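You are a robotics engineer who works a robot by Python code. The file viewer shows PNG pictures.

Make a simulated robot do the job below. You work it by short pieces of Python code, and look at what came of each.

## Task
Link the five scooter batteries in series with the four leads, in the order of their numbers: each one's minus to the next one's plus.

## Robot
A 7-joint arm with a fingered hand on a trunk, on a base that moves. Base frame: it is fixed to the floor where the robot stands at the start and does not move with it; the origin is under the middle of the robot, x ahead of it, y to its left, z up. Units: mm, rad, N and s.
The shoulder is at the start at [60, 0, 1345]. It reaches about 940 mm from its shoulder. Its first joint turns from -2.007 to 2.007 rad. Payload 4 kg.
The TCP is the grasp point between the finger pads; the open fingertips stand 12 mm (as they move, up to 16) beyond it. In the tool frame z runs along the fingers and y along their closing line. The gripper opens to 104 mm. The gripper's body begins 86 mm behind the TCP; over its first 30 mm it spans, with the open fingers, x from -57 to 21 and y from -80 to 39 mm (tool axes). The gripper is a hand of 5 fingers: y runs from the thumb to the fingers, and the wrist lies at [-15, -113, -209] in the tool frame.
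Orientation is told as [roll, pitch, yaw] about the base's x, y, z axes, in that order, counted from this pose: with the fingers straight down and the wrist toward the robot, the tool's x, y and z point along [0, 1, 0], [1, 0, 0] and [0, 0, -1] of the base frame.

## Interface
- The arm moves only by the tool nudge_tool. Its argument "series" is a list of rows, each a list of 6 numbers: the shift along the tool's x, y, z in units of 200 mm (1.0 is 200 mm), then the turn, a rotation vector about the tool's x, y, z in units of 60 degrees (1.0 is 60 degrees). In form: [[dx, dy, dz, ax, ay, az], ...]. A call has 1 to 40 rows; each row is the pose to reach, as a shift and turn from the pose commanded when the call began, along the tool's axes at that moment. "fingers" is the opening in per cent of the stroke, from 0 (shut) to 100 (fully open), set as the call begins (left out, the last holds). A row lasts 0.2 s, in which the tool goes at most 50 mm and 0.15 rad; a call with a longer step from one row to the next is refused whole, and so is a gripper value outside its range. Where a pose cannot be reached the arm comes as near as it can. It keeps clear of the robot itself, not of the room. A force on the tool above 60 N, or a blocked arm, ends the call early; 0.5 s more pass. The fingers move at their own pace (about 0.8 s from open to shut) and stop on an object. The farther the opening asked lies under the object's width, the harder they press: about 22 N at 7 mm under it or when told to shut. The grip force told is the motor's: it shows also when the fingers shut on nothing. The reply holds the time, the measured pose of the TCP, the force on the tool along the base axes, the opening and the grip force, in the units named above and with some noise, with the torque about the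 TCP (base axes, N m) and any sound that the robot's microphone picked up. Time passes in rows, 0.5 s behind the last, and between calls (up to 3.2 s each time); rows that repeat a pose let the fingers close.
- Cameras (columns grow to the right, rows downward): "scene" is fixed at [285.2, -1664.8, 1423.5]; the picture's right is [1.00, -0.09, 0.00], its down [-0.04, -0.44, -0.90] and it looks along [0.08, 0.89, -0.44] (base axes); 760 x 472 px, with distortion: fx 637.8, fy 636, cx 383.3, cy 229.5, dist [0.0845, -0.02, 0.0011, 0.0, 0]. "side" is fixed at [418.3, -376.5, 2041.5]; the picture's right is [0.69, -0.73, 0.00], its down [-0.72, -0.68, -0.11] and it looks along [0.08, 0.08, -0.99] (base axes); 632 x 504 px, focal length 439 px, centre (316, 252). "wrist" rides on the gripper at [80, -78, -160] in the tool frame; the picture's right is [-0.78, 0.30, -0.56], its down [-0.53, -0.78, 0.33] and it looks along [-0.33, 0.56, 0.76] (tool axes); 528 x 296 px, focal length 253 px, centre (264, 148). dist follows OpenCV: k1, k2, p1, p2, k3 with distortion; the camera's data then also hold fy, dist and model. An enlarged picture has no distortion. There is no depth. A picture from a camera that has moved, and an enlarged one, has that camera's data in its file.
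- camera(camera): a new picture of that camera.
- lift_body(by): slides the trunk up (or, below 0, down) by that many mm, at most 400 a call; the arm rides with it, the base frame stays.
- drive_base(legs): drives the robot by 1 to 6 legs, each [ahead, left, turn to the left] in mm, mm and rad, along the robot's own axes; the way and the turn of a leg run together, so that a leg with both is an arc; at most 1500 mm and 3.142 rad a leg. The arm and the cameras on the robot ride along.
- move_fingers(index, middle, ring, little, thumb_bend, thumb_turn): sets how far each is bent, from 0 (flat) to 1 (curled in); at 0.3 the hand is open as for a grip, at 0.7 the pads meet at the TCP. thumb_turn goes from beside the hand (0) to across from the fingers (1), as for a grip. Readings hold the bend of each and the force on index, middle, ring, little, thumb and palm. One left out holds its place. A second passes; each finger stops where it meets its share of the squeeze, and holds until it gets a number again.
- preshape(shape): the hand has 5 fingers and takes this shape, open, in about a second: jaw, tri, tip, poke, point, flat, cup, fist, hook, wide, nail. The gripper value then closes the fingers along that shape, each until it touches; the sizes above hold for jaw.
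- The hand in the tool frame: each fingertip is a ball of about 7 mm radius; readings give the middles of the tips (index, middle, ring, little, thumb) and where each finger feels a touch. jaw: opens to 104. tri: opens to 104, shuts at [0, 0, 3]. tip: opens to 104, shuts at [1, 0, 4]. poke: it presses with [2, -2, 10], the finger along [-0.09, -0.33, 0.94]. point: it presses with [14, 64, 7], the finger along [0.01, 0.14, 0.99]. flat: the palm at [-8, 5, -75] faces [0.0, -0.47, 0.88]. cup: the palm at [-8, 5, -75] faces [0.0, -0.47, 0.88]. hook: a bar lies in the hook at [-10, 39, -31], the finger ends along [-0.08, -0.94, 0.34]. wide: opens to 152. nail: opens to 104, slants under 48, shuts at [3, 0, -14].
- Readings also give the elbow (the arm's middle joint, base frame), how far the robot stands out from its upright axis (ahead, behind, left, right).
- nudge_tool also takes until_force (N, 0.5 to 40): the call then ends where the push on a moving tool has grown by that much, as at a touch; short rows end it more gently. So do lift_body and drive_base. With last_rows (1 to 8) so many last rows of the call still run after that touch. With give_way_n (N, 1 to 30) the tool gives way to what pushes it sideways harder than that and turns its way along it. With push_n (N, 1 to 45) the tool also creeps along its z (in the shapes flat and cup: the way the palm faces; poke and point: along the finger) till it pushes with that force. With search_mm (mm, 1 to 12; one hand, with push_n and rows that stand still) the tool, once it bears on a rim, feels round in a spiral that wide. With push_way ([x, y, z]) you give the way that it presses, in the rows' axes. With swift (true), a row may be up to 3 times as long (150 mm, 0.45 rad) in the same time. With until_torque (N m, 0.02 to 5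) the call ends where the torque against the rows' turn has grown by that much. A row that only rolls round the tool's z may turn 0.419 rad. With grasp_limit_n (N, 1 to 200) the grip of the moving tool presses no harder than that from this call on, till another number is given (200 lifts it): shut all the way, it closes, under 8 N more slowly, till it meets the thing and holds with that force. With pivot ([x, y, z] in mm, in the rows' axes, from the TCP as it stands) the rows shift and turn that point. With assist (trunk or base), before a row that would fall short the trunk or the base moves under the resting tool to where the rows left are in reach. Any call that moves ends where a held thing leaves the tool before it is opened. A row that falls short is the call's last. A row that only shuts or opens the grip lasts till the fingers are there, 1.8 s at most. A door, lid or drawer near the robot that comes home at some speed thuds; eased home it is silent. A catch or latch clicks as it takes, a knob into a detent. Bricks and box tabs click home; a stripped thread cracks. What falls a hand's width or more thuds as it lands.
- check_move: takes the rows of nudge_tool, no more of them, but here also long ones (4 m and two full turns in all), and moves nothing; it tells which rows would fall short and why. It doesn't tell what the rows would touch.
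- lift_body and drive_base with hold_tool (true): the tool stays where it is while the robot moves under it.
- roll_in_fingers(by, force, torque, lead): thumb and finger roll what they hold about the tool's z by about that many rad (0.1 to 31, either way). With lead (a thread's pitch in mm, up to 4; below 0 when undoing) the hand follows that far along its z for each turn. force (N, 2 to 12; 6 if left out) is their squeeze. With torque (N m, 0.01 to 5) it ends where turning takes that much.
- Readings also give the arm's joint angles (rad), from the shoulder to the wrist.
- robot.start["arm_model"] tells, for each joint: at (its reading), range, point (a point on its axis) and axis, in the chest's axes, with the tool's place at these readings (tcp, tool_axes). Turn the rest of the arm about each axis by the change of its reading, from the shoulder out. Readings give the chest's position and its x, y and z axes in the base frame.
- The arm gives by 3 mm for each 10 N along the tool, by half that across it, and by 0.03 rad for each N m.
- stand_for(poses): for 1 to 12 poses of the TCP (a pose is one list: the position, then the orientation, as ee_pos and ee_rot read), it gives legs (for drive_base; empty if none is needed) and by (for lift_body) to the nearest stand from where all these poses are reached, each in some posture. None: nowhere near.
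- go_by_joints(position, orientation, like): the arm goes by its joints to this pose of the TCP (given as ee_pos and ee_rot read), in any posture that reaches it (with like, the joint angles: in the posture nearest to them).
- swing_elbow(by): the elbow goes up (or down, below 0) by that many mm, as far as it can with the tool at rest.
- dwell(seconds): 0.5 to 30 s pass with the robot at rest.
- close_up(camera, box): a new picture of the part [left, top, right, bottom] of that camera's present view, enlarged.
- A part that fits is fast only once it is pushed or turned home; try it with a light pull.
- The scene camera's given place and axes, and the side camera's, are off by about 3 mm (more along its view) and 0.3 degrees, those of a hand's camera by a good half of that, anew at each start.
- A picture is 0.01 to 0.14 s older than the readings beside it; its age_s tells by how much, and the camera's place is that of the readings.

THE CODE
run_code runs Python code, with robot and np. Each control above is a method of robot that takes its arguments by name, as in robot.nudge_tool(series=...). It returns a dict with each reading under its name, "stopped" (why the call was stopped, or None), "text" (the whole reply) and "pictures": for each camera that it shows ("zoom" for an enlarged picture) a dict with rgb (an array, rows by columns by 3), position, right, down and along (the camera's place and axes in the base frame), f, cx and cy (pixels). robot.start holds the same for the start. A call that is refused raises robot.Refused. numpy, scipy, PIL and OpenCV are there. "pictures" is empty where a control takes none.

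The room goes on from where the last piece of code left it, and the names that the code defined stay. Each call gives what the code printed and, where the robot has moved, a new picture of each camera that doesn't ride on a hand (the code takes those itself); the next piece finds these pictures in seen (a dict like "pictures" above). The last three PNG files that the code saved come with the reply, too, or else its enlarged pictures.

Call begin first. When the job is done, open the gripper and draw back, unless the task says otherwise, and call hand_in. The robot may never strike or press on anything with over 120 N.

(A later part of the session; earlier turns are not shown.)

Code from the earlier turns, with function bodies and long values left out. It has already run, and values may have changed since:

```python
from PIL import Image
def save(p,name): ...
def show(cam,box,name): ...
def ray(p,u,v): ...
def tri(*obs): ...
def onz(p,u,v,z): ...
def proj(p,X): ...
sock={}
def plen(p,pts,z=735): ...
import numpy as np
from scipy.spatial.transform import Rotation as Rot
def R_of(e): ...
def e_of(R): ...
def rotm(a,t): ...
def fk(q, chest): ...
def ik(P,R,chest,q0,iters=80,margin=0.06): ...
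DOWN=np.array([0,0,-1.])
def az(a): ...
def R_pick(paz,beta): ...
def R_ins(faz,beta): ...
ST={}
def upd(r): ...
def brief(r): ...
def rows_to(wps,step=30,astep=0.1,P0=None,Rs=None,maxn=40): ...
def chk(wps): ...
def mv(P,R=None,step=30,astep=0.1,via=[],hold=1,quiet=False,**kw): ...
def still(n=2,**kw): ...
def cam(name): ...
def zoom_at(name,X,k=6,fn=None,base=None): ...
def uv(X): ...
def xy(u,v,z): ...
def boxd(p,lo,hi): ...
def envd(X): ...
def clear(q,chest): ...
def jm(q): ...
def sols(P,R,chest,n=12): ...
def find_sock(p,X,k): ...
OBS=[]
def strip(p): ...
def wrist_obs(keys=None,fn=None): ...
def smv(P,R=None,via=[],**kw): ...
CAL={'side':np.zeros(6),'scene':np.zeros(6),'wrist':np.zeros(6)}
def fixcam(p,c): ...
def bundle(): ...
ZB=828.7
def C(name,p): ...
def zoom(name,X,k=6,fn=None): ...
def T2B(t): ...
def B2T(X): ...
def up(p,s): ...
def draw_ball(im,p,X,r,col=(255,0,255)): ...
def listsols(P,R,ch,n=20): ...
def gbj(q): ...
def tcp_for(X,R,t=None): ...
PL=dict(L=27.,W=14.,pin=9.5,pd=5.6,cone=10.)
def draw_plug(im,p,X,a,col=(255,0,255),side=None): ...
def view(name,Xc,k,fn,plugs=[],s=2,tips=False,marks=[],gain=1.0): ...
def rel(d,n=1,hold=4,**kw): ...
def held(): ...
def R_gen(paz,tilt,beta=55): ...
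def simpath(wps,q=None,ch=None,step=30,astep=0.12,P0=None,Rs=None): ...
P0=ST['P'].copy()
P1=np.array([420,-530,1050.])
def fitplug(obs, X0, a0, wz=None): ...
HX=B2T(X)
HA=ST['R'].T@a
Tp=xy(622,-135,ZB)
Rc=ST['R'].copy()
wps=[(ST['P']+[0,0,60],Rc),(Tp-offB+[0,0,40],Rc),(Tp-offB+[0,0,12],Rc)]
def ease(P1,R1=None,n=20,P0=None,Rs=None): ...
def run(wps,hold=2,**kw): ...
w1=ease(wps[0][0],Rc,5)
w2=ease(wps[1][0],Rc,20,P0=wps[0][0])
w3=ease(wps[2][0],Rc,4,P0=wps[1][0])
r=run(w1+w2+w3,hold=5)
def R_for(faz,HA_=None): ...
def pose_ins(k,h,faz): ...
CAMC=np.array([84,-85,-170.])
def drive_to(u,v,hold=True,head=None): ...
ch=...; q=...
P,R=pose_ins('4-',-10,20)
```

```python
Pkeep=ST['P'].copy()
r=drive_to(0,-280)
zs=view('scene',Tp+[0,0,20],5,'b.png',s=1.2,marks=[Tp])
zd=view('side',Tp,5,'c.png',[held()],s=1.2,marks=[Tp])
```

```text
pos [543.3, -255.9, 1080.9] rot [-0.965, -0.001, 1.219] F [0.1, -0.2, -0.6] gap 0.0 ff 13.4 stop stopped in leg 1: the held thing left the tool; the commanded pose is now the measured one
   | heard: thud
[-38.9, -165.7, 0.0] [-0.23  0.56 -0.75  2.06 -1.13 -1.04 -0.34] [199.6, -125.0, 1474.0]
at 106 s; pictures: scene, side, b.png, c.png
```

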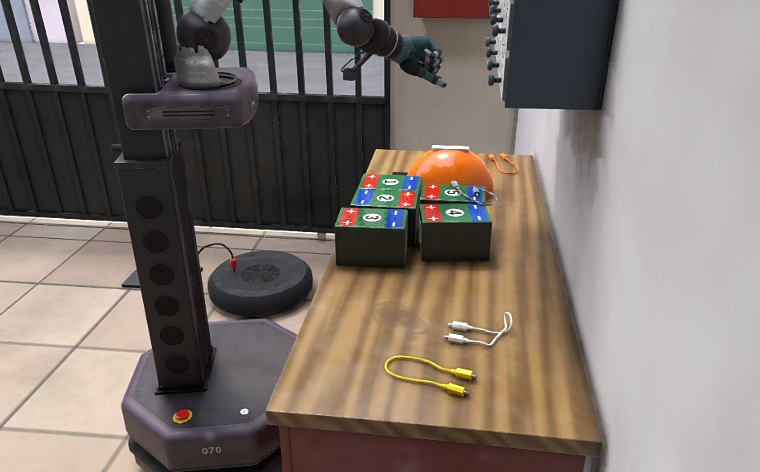

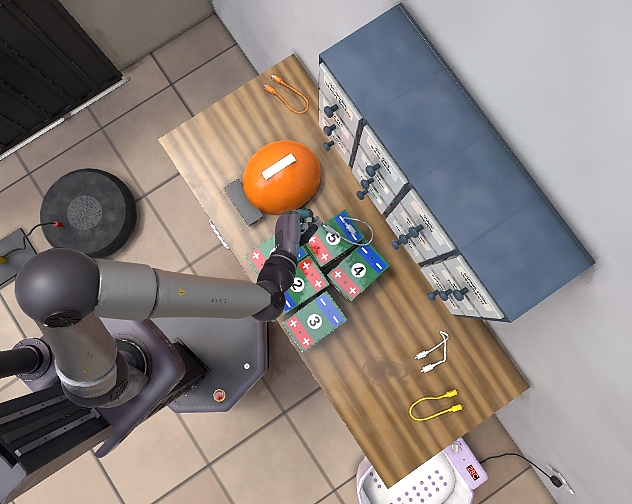

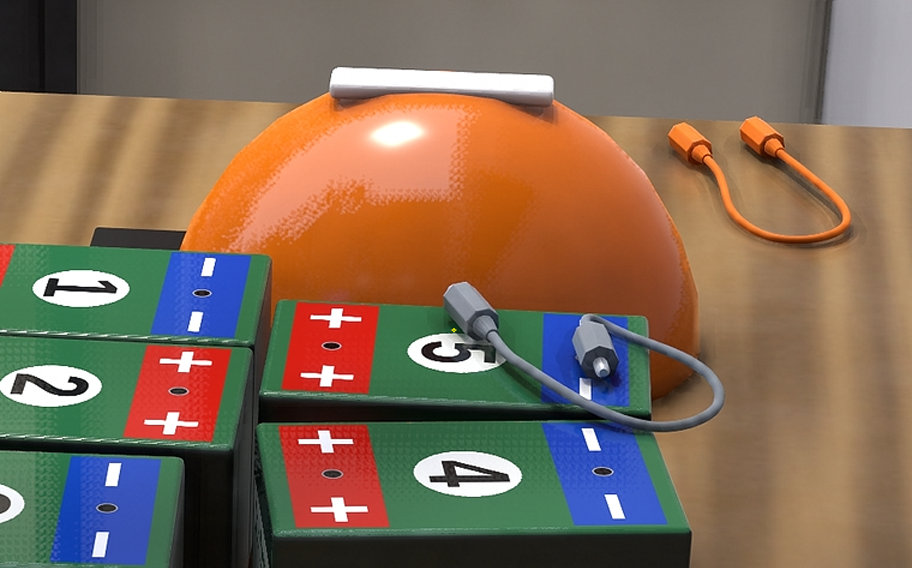

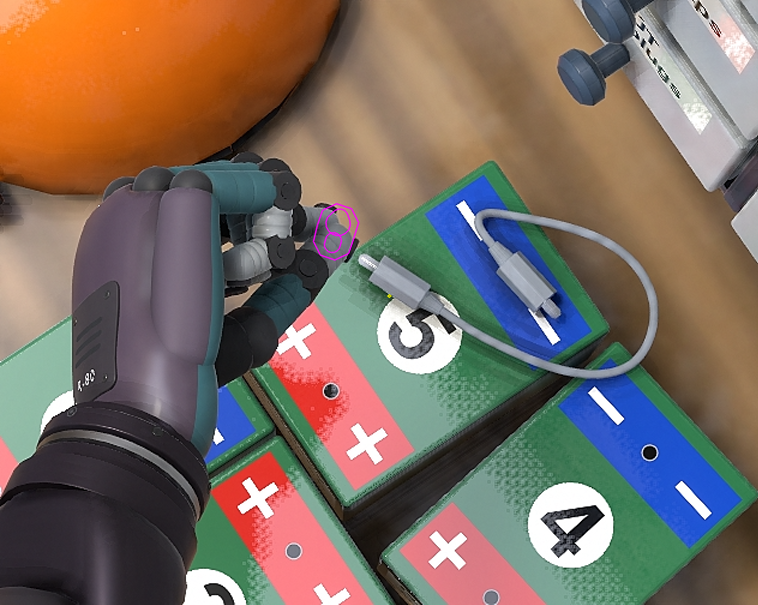

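```python
r=still(3,fingers=26)
r=drive_to(0,-280)
still(2)
Xb=xy(640,-150,ZB+7)
zs=view('scene',Xb,6,'b.png',s=1.5)
zd=view('side',Xb,6,'c.png',s=1.5)
print(r['bend'],r['shape'])
```

```text
pos [542.8, -255.5, 1081.1] rot [-0.965, -0.001, 1.219] F [0.3, -0.2, 0.1] gap 28.4 ff 0.0 stop None
[-61.8, -271.5, -0.0] [-0.46  0.52 -0.65  2.08 -0.9  -0.79 -0.39] [153.4, -198.1, 1483.5]
[0.59, 0.93, 0.95, 0.96, 0.6, 1.0] tip
at 112 s; pictures: scene, side, b.png, c.png
```

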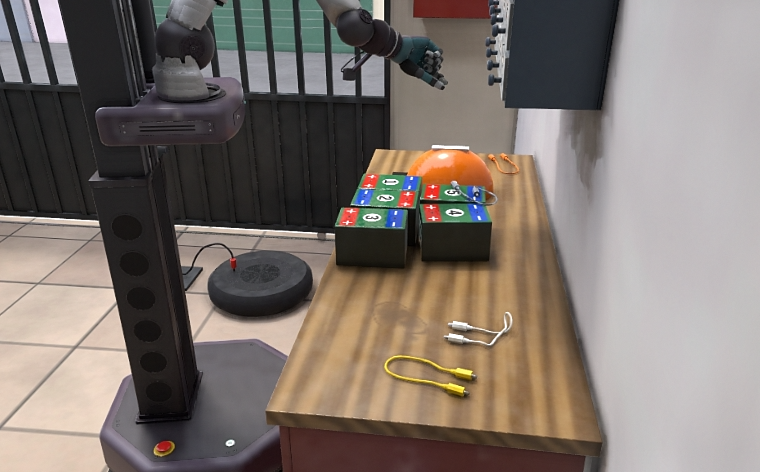

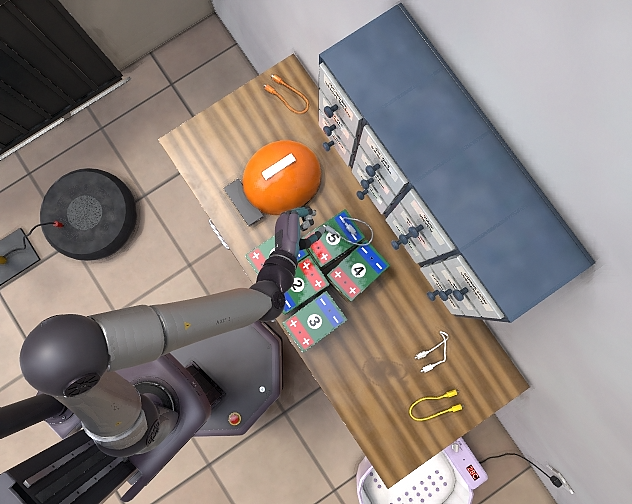

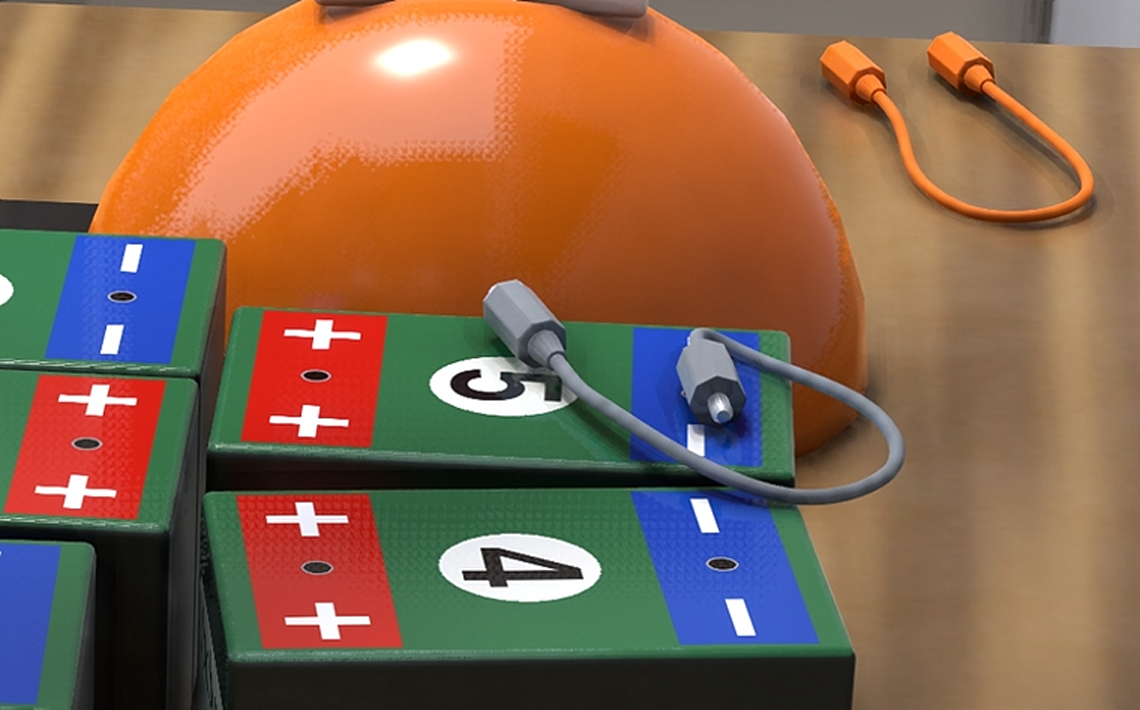

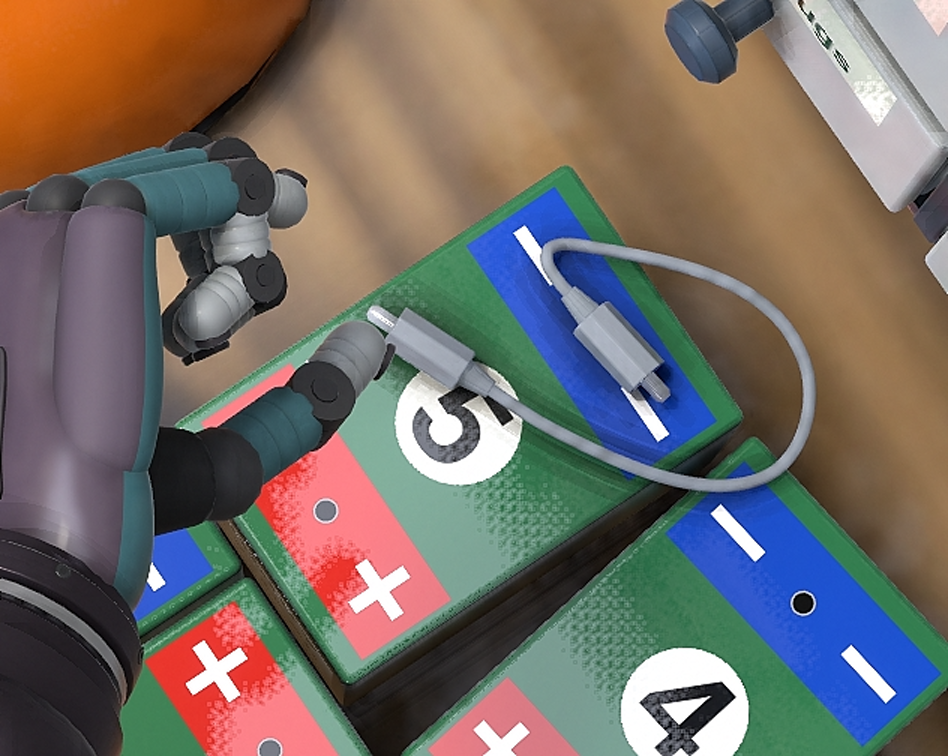

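```python
XB,aB=fitplug([(zd,378,317,20),(zd,493,385,-23),(zs,557,355,-23),(zs,505,303,13)],Xb,az(100))
XA,aA=fitplug([(zd,658,392,20),(zd,567,293,-23),(zs,721,410,20),(zs,718,400,13)],Xb,az(-100))
def azof(a): return np.degrees(np.arctan2(a[1],a[0]))
print(XB,aB,azof(aB),uv(XB));print(XA,aA,azof(aA),uv(XA))
pz=azof(aB);R=R_pick(pz,52)
wps=[(xy(570,-190,1000),R_gen(130,45,52)),(tcp_for(XB+[0,0,70],R),R),(tcp_for(XB,R),R)]
q=simpath(wps)
HX=np.array([1,0,5.]);HA=np.array([np.sin(np.radians(55)),0,np.cos(np.radians(55))])
simpath([(XB+[0,0,80],R),(xy(630,-200,950),R_gen(145,45,52)),pose_ins('4-',40,15),pose_ins('4-',-10,15)],q=q,P0=wps[-1][0],Rs=R)
```

```text
res [-1.  -0.3  0.1  1.   0.7 -0.1  0.4  0. ]
res [ 0.4 -0.  -0.1 -0.2 -0.1 -0.3 -0.3  0.3]
[ 584.41 -267.49  837.49] [-0.21  0.98  0.02] 102.0381148967577 [ 628.43 -134.25  837.49]
[ 625.56 -308.2   834.04] [-0.09 -0.99  0.12] -95.37069189278593 [ 677.42 -165.05  834.04]
[ 515. -309. 1000.] True [-0.21  0.68 -0.59  1.8  -1.7  -0.77  1.09] cl 91
[ 585. -270.  910.] True [ 0.06  1.13 -0.39  1.38 -1.51 -1.07  1.78] cl 46
[ 585. -270.  840.] True [ 0.09  1.29 -0.35  1.3  -1.45 -1.04  1.7 ] cl 54
[ 584. -267.  917.] True [ 0.05  1.11 -0.39  1.4  -1.52 -1.07  1.79] cl 45
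[ 571. -332.  950.] True [-0.06  0.95 -0.54  1.47 -1.75 -0.99  0.98] cl 27
[ 604. -406.  895.] True [ 0.35  1.26 -0.33  1.22 -1.6  -1.39 -0.44] cl 41
[ 604. -406.  845.] True [ 0.36  1.37 -0.31  1.14 -1.57 -1.36 -0.48] cl 38
at 112 s; pictures: none, as the robot has not moved
```

```python
pz=102.;R=R_pick(pz,52);G=XB.copy();G[2]=ZB+7
wps=[(xy(540,-170,1020),R_gen(145,70,52)),(xy(540,-170,960),R_gen(120,35,52)),(tcp_for(G+[-20,0,70],R),R),(tcp_for(G+[0,0,18],R),R)]
simpath(wps)
r=smv(*wps[-1],via=wps[:-1],step=20,astep=0.09,hold=3)
print(ST['q'],clear(ST['q'],ST['chest']))
zw=view('wrist',G,4,'a.png',[(G,az(pz))],tips=True,gain=1.2)
zd=view('side',G,6,'b.png',[(G,az(pz))],s=1.5,tips=True)
```

```text
[ 490. -283. 1020.] True [-0.36  0.51 -0.58  2.1  -1.2  -0.61  0.18] cl 148
[ 490. -283.  960.] True [-0.18  0.72 -0.51  1.87 -1.59 -0.74  1.19] cl 118
[ 565. -270.  908.] True [ 0.08  1.1  -0.36  1.46 -1.52 -1.06  1.72] cl 66
[ 585. -270.  856.] True [ 0.1   1.24 -0.33  1.32 -1.48 -1.03  1.71] cl 71
pos [584.2, -270.0, 857.5] rot [0.664, 0.003, 0.205] F [0.61, 0.23, -0.2] gap 28.4 ff 0.1 stop None
[ 0.1   1.24 -0.32  1.33 -1.49 -1.02  1.71] 73.95749639837277
at 118 s; pictures: scene, side, a.png, b.png
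```

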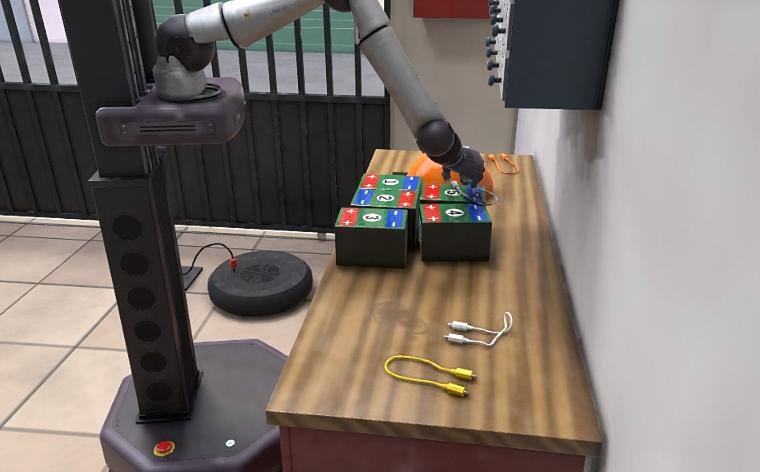

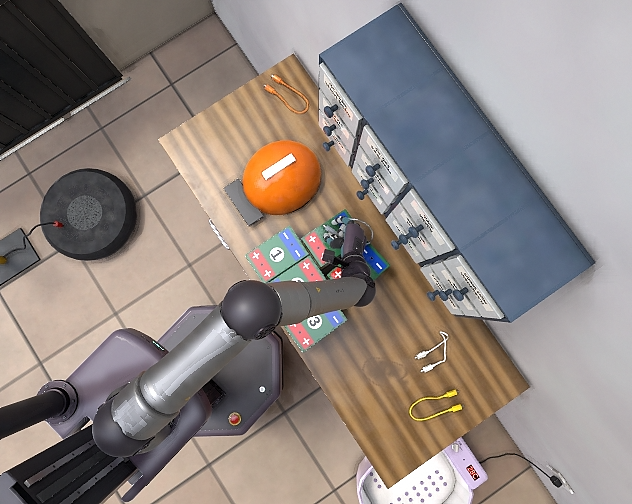

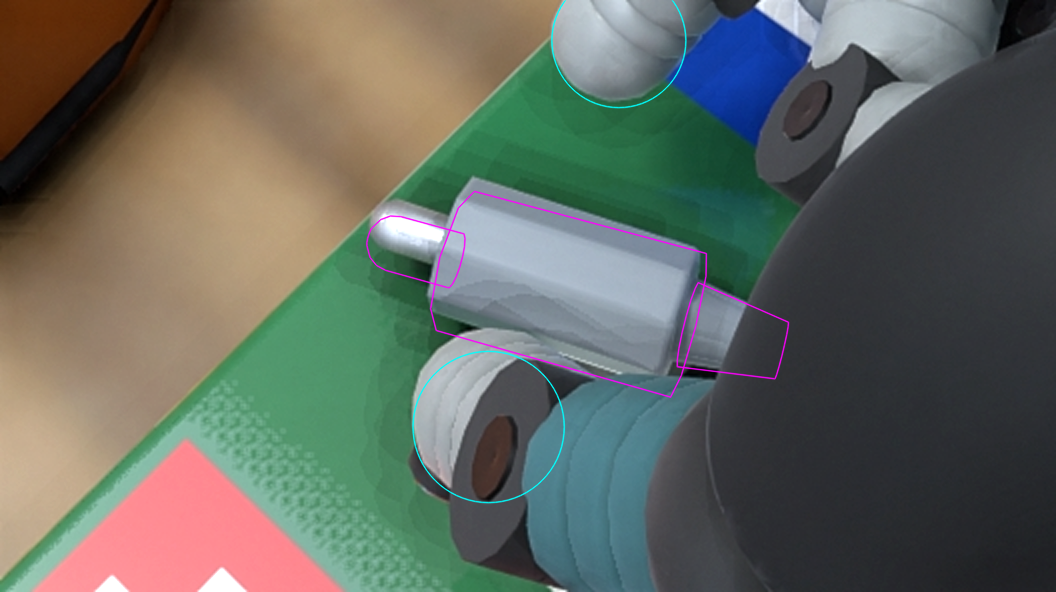

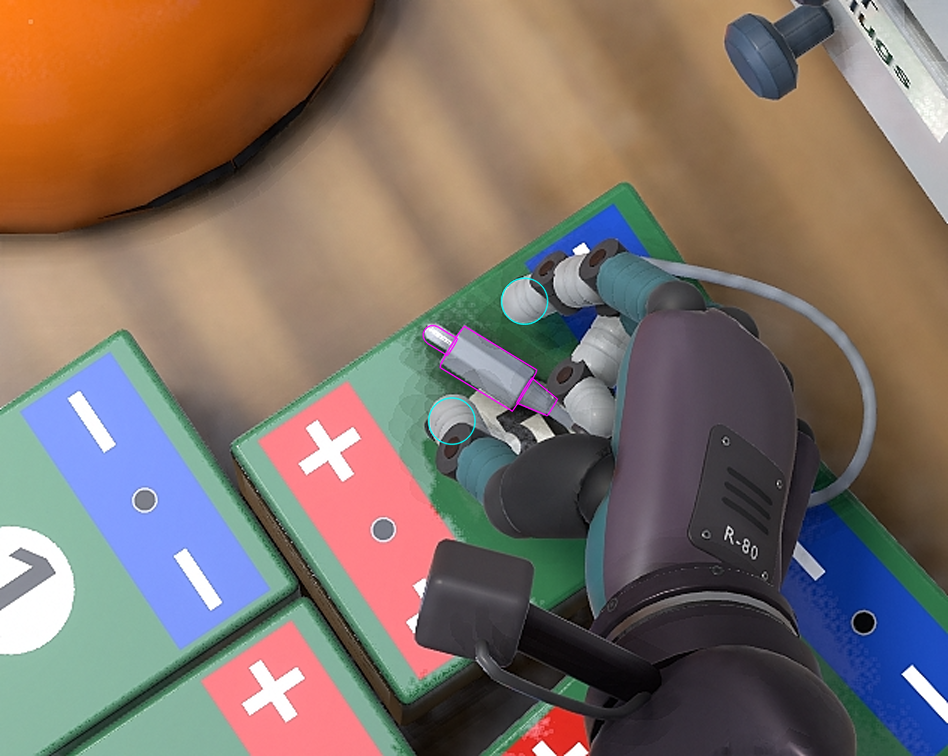

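```python
R=R_pick(pz+0.5,56);G=G+np.array([0.5,0,0])-az(pz)*1.0
r=smv(tcp_for(G+[0,0,5],R),R,step=6,hold=2)
def press_down(target=5.,maxd=8,stp=1.0):
    d=0
    while d<maxd:
        r=rel([0,0,-stp],hold=3);d+=stp
        print(r['ee_pos'],r['mean force'],r['finger forces'])
        if r['mean force'][2]>target or max(r['finger forces'][1:4])>1.5:break
    print([l for l in r['text'].split('\n') if 'touch' in l],r['fingertips'][0],r['fingertips'][4])
    return r
r=press_down()
zw=view('wrist',G,4,'a.png',[(G,az(pz))],tips=True,gain=1.2)
zs=view('scene',G,6,'b.png',[(G,az(pz))],s=1.5,tips=True)
```

```text
pos [585.3, -271.2, 842.8] rot [0.593, -0.002, 0.225] F [0.27, 0.13, -0.18] gap 28.4 ff 0.0 stop None
[586.8, -270.1, 842.7] [0.39, -0.28, 0.02] [0.0, 0.1, 0.0, 0.0, 0.1, 0.1]
[585.5, -270.8, 842.1] [0.39, -0.06, 0.14] [0.1, 0.1, 0.1, 0.0, 0.0, 0.1]
[586.8, -270.5, 841.2] [0.11, -0.21, 0.61] [0.0, 0.0, 0.0, 0.0, 1.6, 0.0]
[586.7, -270.6, 841.1] [-0.06, -0.56, 2.11] [0.0, 0.1, 0.1, 0.0, 2.3, 0.0]
[586.5, -272.3, 840.6] [-0.17, -1.08, 3.92] [0.0, 0.0, 0.0, 0.0, 4.3, 0.0]
[586.6, -272.8, 840.3] [-0.65, -1.38, 6.22] [0.2, 0.1, 0.0, 0.2, 6.4, 0.1]
['touch: [-, -, -, -, [-4.1, -22.5, 11.4]]'] [0.3, 21.3, 4.1] [0.9, -21.3, 3.6]
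at 125 s; pictures: scene, side, a.png, b.png
```

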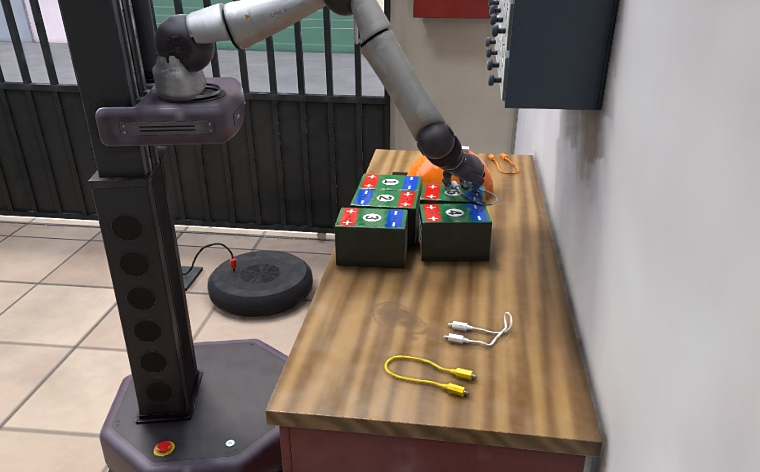

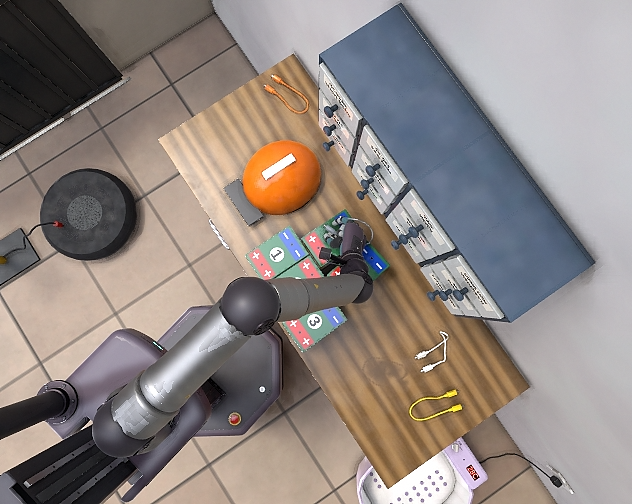

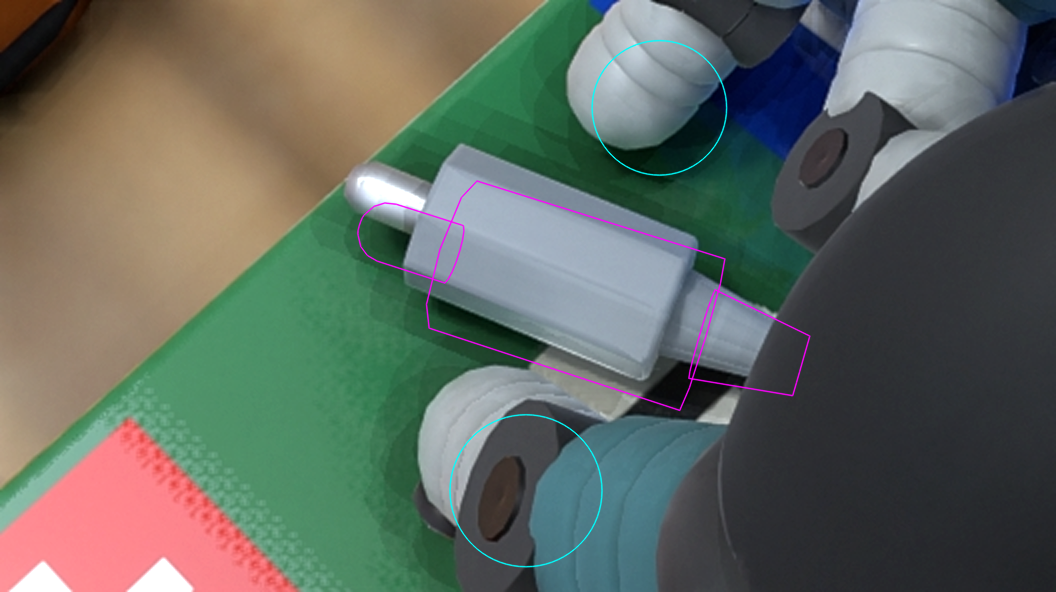

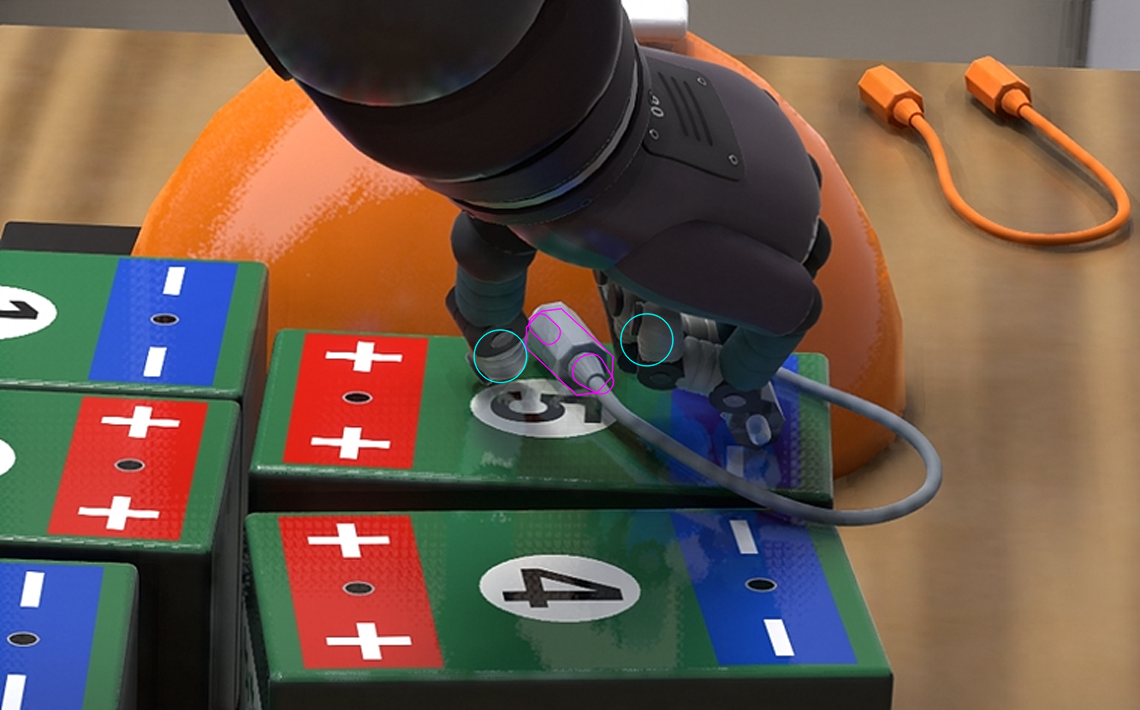

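```python
np.set_printoptions(precision=3,suppress=True)
for i in range(4):
    rr=robot.camera(camera='wrist');p=rr['pictures']['wrist']
    print([k for k in rr if k not in('text','pictures')][:6],B2T(p['position']),ST['R'].T@p['along'],p['age_s'])
for i in range(3):
    p=robot.close_up(camera='wrist',box=[198,148,330,222])['pictures']['zoom']
    print(B2T(p['position']),ST['R'].T@p['along'],p['age_s'],p['f'],p['cx'],p['cy'])
save(p,'a.png')
for nm,k,p,px,pose in OBS[-22::5]:
    if pose: print(pose[1].T@(p['position']-pose[0]),pose[1].T@p['along'])
print(ST['r']['ee_pos'],ST['r']['ee_rot'],ST['r']['clock'])
```

```text
['stopped', 'taken'] [  81.915  -75.702 -159.202] [-0.332  0.556  0.762] 0.02
['stopped', 'taken'] [  81.915  -75.702 -159.202] [-0.332  0.556  0.762] 0.02
['stopped', 'taken'] [  81.915  -75.702 -159.202] [-0.332  0.556  0.762] 0.02
['stopped', 'taken'] [  81.915  -75.702 -159.202] [-0.332  0.556  0.762] 0.02
[  81.915  -75.702 -159.202] [-0.332  0.556  0.762] 0.02 1010.3 264.0 0.0
[  81.915  -75.702 -159.202] [-0.332  0.556  0.762] 0.02 1010.3 264.0 0.0
[  81.915  -75.702 -159.202] [-0.332  0.556  0.762] 0.02 1010.3 264.0 0.0
[  80.466  -78.364 -160.53 ] [-0.334  0.557  0.76 ]
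[  80.466  -78.364 -160.53 ] [-0.334  0.557  0.76 ]
[  80.221  -77.968 -161.186] [-0.334  0.556  0.761]
[  79.444  -76.973 -162.975] [-0.335  0.555  0.762]
[586.6, -272.8, 840.3] [0.593, 0.0, 0.225] 124.8
at 125 s; pictures: a.png
```

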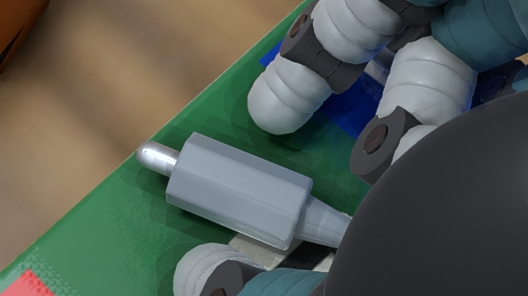

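```python
p=OBS[-8][2];pose=OBS[-8][4]
WR=np.array([pose[1].T@p[k] for k in('right','down','along')]).T;U,_,Vt=np.linalg.svd(WR);WR=U@Vt;WP=np.array([80,-78,-160.])
def rigid(p,pose=None):
    P,R=(ST['P'],ST['R']) if pose is None else pose
    o=dict(p);o['position']=P+R@WP;o['right'],o['down'],o['along']=(R@WR).T;return o
OBS_rep=list(OBS)
OBS=[(nm,k,rigid(p,pose) if pose else p,px,pose) for nm,k,p,px,pose in OBS_rep]
S2,C2=bundle()
for k in S2:print(k,S2[k],S2[k]-sock[k])
for k in C2:print(k,C2[k][:3],np.degrees(C2[k][3:]))
```

```text
rms mm 0.15123363452938923 max 0.40069206322785794
sd [0.233 0.292 0.453 0.596 0.54  0.374]
1+ [ 385.026 -195.846  826.223] [-0.061  0.558 -2.515]
1- [ 482.944 -217.994  826.223] [ 0.468  0.013 -2.515]
2- [ 362.866 -294.906  826.223] [-0.489 -0.048 -2.515]
2+ [ 460.766 -317.044  826.223] [-0.032 -0.625 -2.515]
3+ [ 322.727 -400.693  826.223] [-1.246 -0.485 -2.515]
3- [ 421.497 -419.534  826.223] [-0.648 -1.074 -2.515]
4+ [ 507.765 -398.456  826.223] [-0.05  -1.334 -2.515]
4- [ 607.754 -406.409  826.223] [ 0.534 -1.66  -2.515]
5+ [ 527.097 -278.5    826.223] [ 0.54  -0.609 -2.515]
5- [ 624.921 -300.69   826.223] [ 1.032 -1.1   -2.515]
side [-0.367  0.577 -0.997] [-0.144 -0.134  0.107]
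scene [-2.569  3.028 -7.482] [0.011 0.112 0.265]
wrist [-3.943 -1.196 -5.612] [-0.087 -0.116  0.066]
at 125 s; pictures: none, as the robot has not moved
```

```python
np.set_printoptions(precision=2,suppress=True)
CAL['wrist']=C2['wrist']
def C(name,p): return fixcam(rigid(p) if name=='wrist' else p,CAL[name])
def relrot(axis,deg,piv,d=(0,0,0),n=3,hold=3,**kw):
    # turn about a base axis through the tool point piv, relative to the commanded pose
    a=ST['R'].T@np.array(axis,float);piv=np.array(piv,float);d=ST['R'].T@np.array(d,float);rows=[]
    for i in range(1,n+1):
        t=np.radians(deg)*i/n;Rr=rotm(a,t)
        rows.append([float(x) for x in np.r_[(piv-Rr@piv+d*i/n)/200,a*t/(np.pi/3)]])
    return upd(robot.nudge_tool(series=rows+[rows[-1]]*hold,**kw))
sgn=np.sign(np.cross(az(pz),ST['R'][:,1])@DOWN)
r=relrot(az(pz),3*sgn,[0,-21,3.6]);print(r['ee_pos'],r['mean force'],r['finger forces'])
r=still(5,fingers=0);print(r['text'].split('joint angles')[0])
zw=view('wrist',T2B([0,0,4]),4,'a.png',[(G,az(pz))],tips=True,gain=1.2)
zs=view('scene',G,6,'b.png',[(G,az(pz))],s=1.5,tips=True)
```

```text
[586.8, -271.9, 840.6] [0.15, -0.37, 7.66] [9.3, 0.0, 0.1, 0.0, 0.1, 0.1]
clock: 129.2
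ee_pos: [587.5, -270.3, 840.0]
ee_rot: [0.597, 0.047, 0.221]
contact_force: [0.3, -1.2, 8.1]
mean force: [1.62, -0.17, 8.3]
torque: [0.05, -0.05, -0.03]
finger_gap: 4.8
finger_force: 22.7
shape: tip
bend: [0.67, 1.0, 1.0, 1.0, 0.65, 1.0]
finger forces: [25.6, 0.0, 0.1, 0.1, 22.7, 0.1]
fingertips: [[2.2, 8.6, 4.8], [-9.1, -2.9, -57.8], [-24.7, -5.8, -64.9], [-36.5, -6.0, -69.8], [0.1, -14.2, 3.2]]
touch: [[1.3, 5.5, 6.2], -, -, -, [-1.3, -8.3, 3.5]]
at 129 s; pictures: scene, side, a.png, b.png
```

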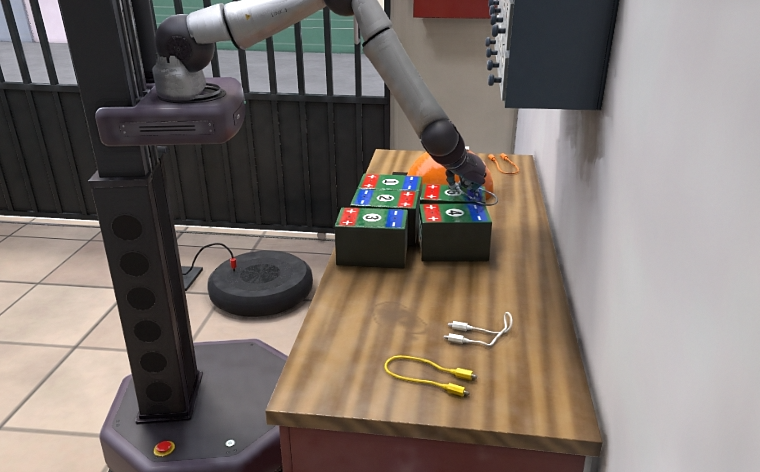

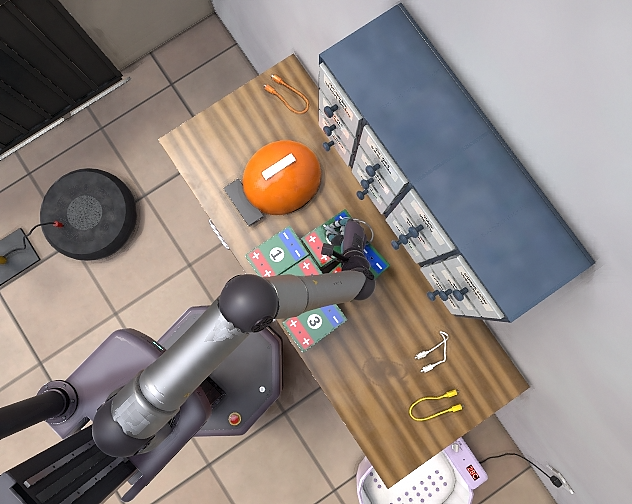

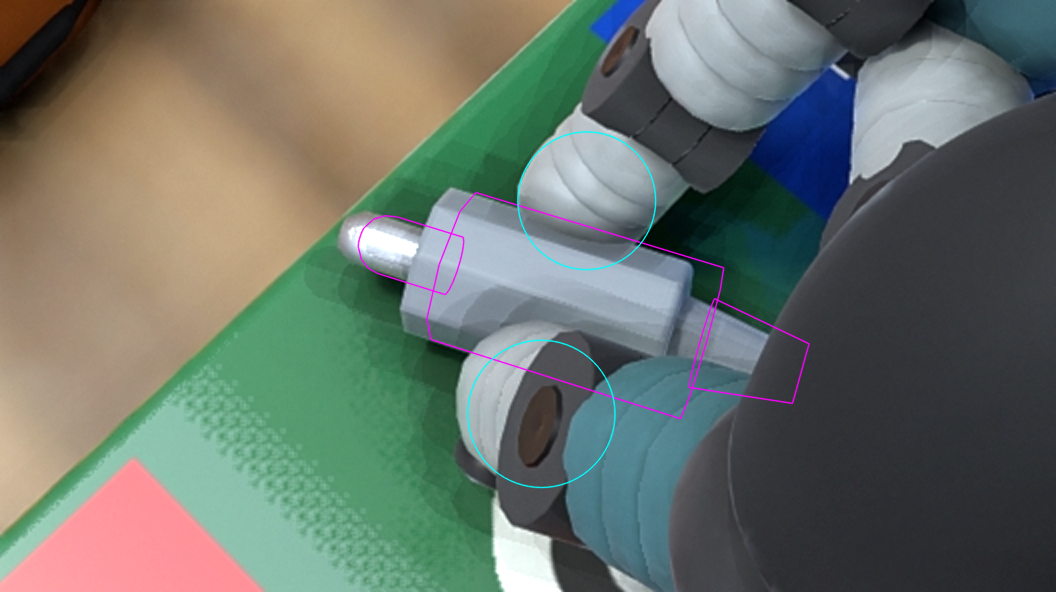

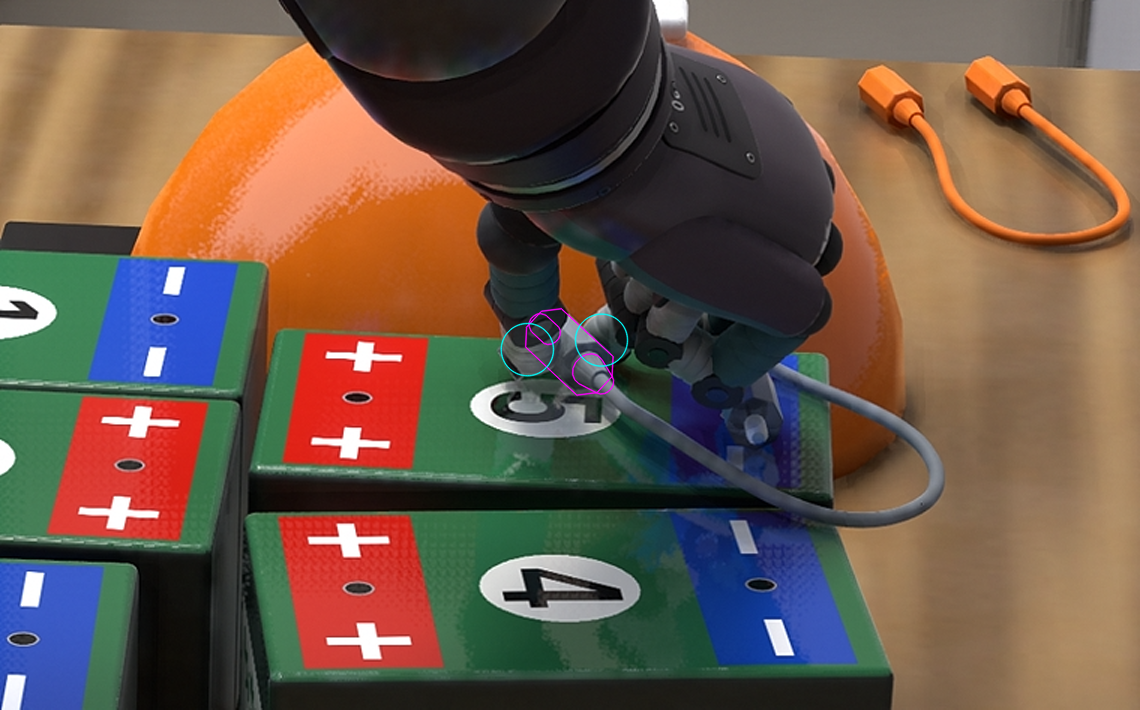

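```python
HX=np.array([1.8,-1.8,5.6]);HA=np.array([np.sin(np.radians(56)),0,np.cos(np.radians(56))])
r=rel([0,0,30],n=6,hold=2);brief(r);print(r['finger forces'])
assert r['finger_force']>15
P0=ST['P'].copy();P1,R1=pose_ins('5+',15,-85)
wps=[]
for s in np.linspace(0,1,6)[1:]:
    wps.append((P0+(P1-P0)*s+np.array([0,0,25])*np.sin(np.pi*s),R_gen(102-7*s,90*s,56)))
wps[-1]=(P1,R1)
simpath(wps)
r=smv(*wps[-1],via=wps[:-1],astep=0.11,hold=3);print(ST['q'],r['finger forces'])
def look3(k,gain=1.3):
    global zw,zs,zd
    Xc=(held()[0]+sock[k])/2
    zw=view('wrist',Xc,4,'a.png',[held()],gain=gain,marks=[sock[k]])
    zs=crop_view('scene',Xc,'b.png',[held()],[sock[k]])
    zd=crop_view('side',Xc,'c.png',[held()],[sock[k]])
def crop_view(name,Xc,fn,plugs=[],marks=[],half=(150,110),s=3):
    z=zoom(name,Xc,6);c=proj(z,Xc);H,W=z['rgb'].shape[:2]
    l=int(np.clip(c[0]-half[0],0,W-2*half[0]));t=int(np.clip(c[1]-half[1],0,H-2*half[1]))
    z=dict(z);z['rgb']=np.asarray(z['rgb'])[t:t+2*half[1],l:l+2*half[0]];z['cx']-=l;z['cy']-=t
    z=up(z,s);im=z['rgb'].astype(np.uint8).copy()
    for X,a in plugs: draw_plug(im,z,np.array(X,float),a,side=ST['R'][:,1] if abs(a[2])>0.7 else None)
    for X in marks: draw_ball(im,z,np.array(X,float),0.6,(255,255,0))
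    Image.fromarray(im).save(fn);return z
look3('5+')
```

```text
pos [586.5, -271.3, 865.8] rot [0.594, 0.049, 0.223] F [-0.21, -0.14, -0.34] gap 5.8 ff 10.1 stop None
   | touch: [[0.5, 5.3, 5.2], -, -, -, [-0.5, -9.2, 4.0]]
[11.2, 0.1, 0.1, 0.0, 10.9, 0.0]
Traceback (most recent call last):
  File "code39", line 4, in <module>
    assert r['finger_force']>15
           ^^^^^^^^^^^^^^^^^^^^
AssertionError
at 131 s; pictures: scene, side
```

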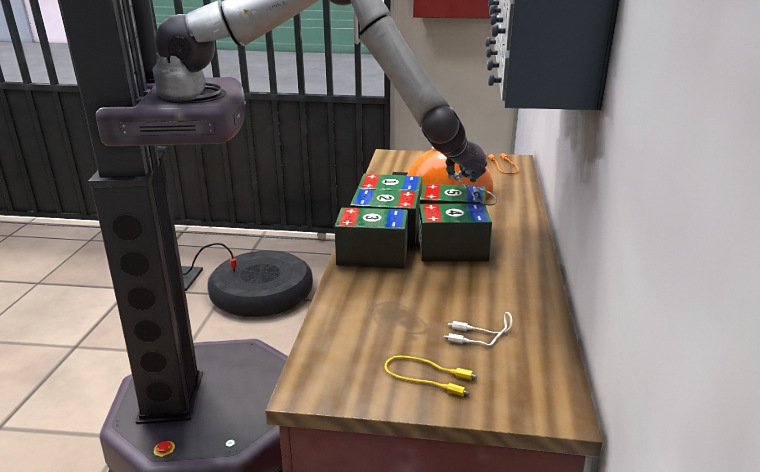

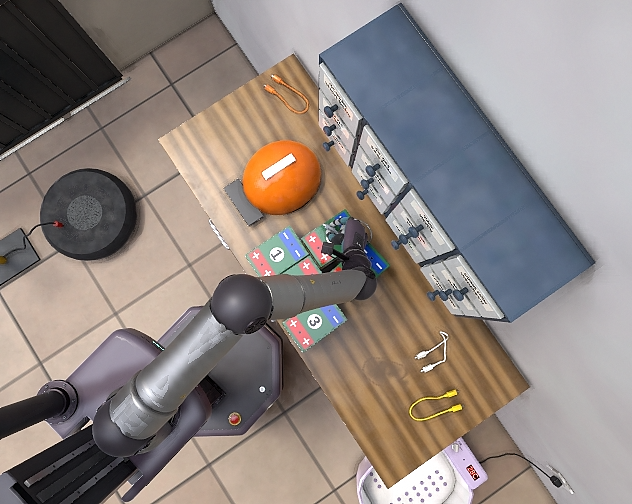

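```python
def look3(k,gain=1.3):
    global zw,zs,zd
    Xc=(held()[0]+sock[k])/2
    zw=view('wrist',Xc,4,'a.png',[held()],gain=gain,marks=[sock[k]])
    zs=crop_view('scene',Xc,'b.png',[held()],[sock[k]])
    zd=crop_view('side',Xc,'c.png',[held()],[sock[k]])
def crop_view(name,Xc,fn,plugs=[],marks=[],half=(150,110),s=3):
    z=zoom(name,Xc,6);c=proj(z,Xc);H,W=z['rgb'].shape[:2]
    l=int(np.clip(c[0]-half[0],0,W-2*half[0]));t=int(np.clip(c[1]-half[1],0,H-2*half[1]))
    z=dict(z);z['rgb']=np.asarray(z['rgb'])[t:t+2*half[1],l:l+2*half[0]];z['cx']-=l;z['cy']-=t
    z=up(z,s);im=z['rgb'].astype(np.uint8).copy()
    for X,a in plugs: draw_plug(im,z,np.array(X,float),a,side=ST['R'][:,1] if abs(a[2])>0.7 else None)
    for X in marks: draw_ball(im,z,np.array(X,float),0.6,(255,255,0))
    Image.fromarray(im).save(fn);return z
P0=ST['P'].copy();P1,R1=pose_ins('5+',12,-85)
wps=[]
for s in np.linspace(0,1,6)[1:]:
    wps.append((P0+(P1-P0)*s+np.array([0,0,25])*np.sin(np.pi*s),R_gen(102-7*s,90*s,56)))
wps[-1]=(P1,R1)
simpath(wps)
r=smv(*wps[-1],via=wps[:-1],astep=0.11,hold=3);print(ST['q'],r['finger forces'])
look3('5+')
```

```text
[ 575. -272.  881.] True [-0.1   1.04 -0.41  1.57 -1.4  -0.7   1.51] cl 63
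[ 563. -272.  891.] True [-0.3   0.96 -0.48  1.71 -1.17 -0.4   1.25] cl 90
[ 551. -273.  891.] True [-0.65  1.06 -0.74  1.78 -0.78 -0.25  1.  ] cl 114
[ 540. -274.  883.] True [-0.95  1.31 -0.95  1.77 -0.58 -0.09  0.99] cl 115
[ 528. -274.  868.] True [-1.12  1.55 -1.01  1.69 -0.52  0.17  1.04] cl 65
pos [528.6, -272.5, 867.6] rot [-0.981, -0.004, 0.083] F [0.29, -0.07, 0.04] gap 6.2 ff 10.4 stop None
   | touch: [[1.0, 5.6, 5.8], -, -, -, [0.4, -8.7, 3.2]]
[-1.11  1.54 -1.    1.69 -0.56  0.19  1.07] [9.5, 0.1, 0.0, 0.1, 10.1, 0.0]
at 136 s; pictures: scene, side, a.png, b.png, c.png
```

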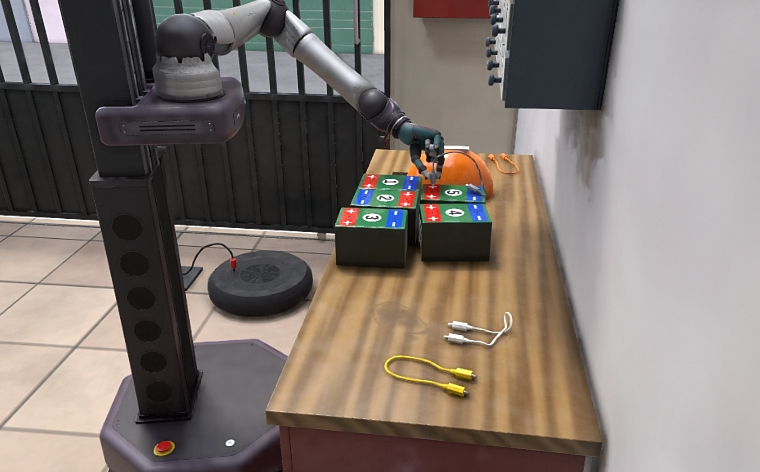

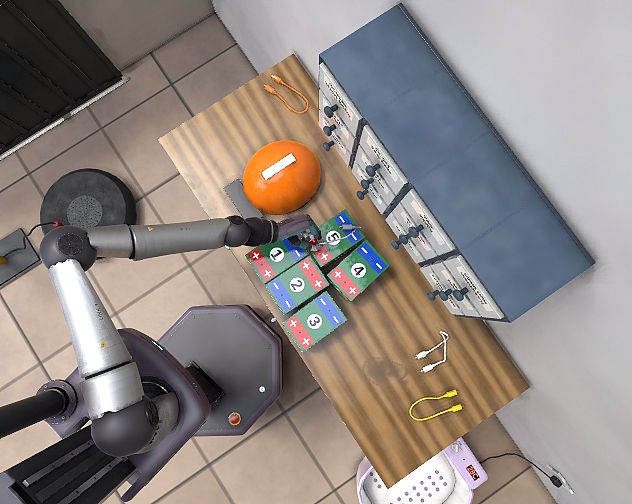

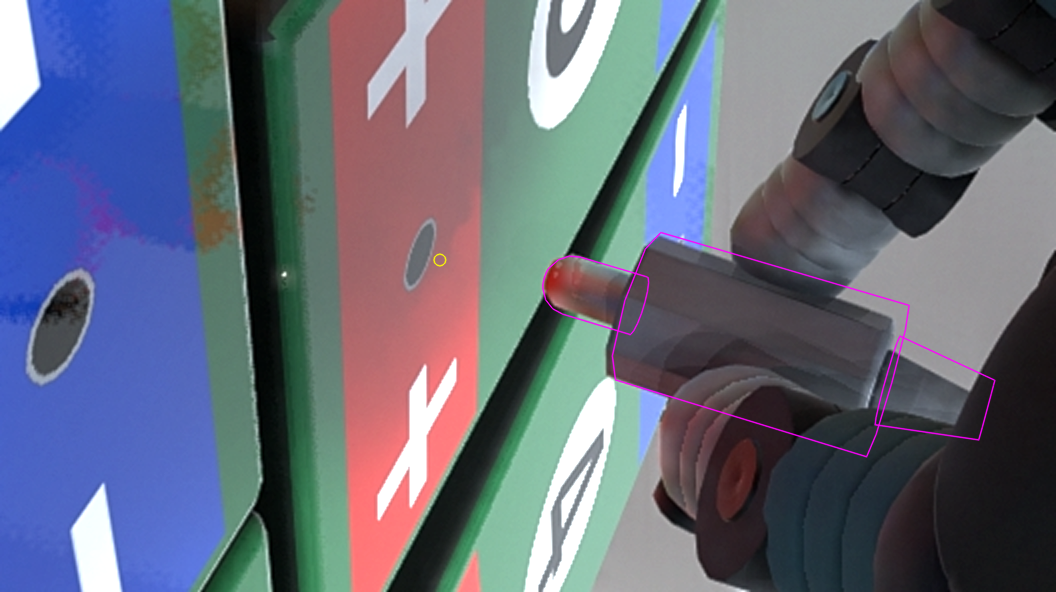

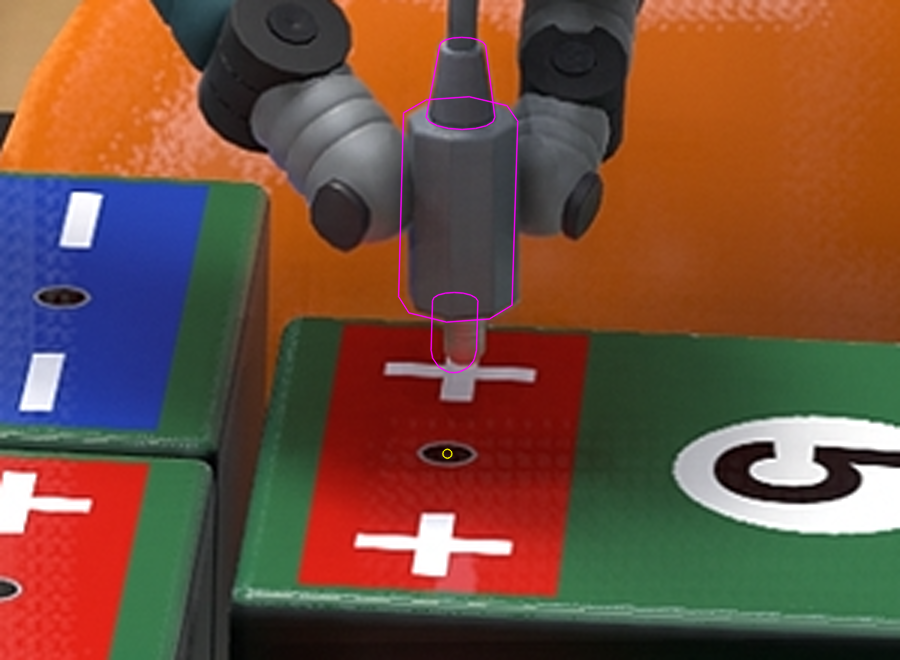

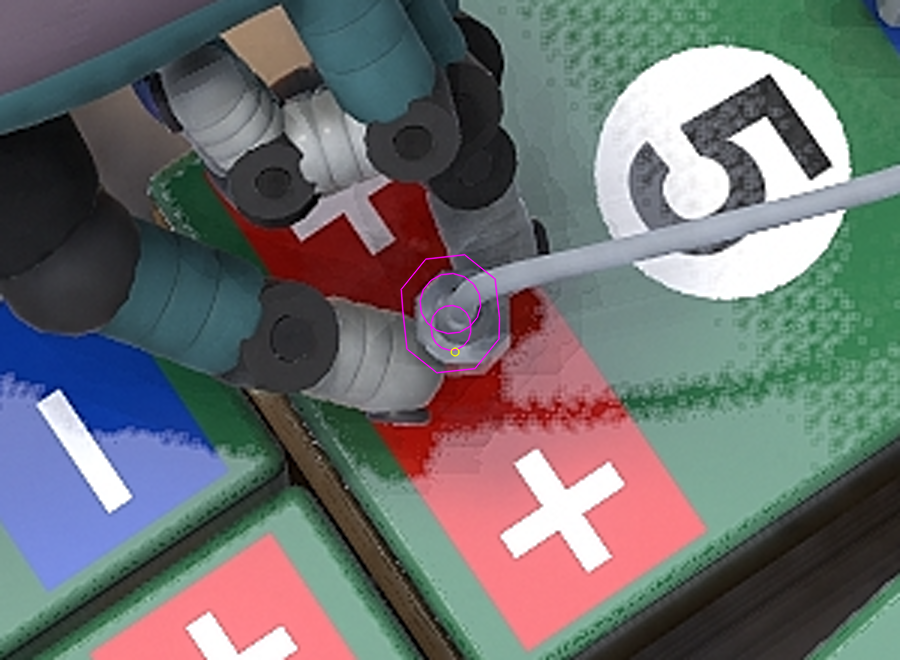

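```python
PL.update(W=13.2,L=25.5,pin=10.,pd=5.8,cone=9.5)
def shifted(p,X,u,v):
    o=dict(p);d=np.array([u,v])-proj(p,X);o['cx']=p['cx']+d[0];o['cy']=p['cy']+d[1];return o
zw2=shifted(zw,sock['5+'],420,255)
X,a=fitplug([(zw2,570,287,20),(zw2,866,385,-13),(zs,463,345,20),(zs,461,46,-22),(zd,461,312,-22),(zd,462,326,-13)],*held())
print(X,a,'tip-sock',X+a*23-sock['5+'],'model',held()[0]+held()[1]*23-sock['5+'])
```

```text
res [-0.2 -0.   0.9  1.1  0.   0.3 -0.1  0.9  0.   0.1 -0.  -1.3]
[ 527.25 -278.82  864.1 ] [ 0.05  0.02 -1.  ] tip-sock [ 1.74 -0.47 12.39] model [ 0.67  1.53 11.24]
at 136 s; pictures: none, as the robot has not moved
```

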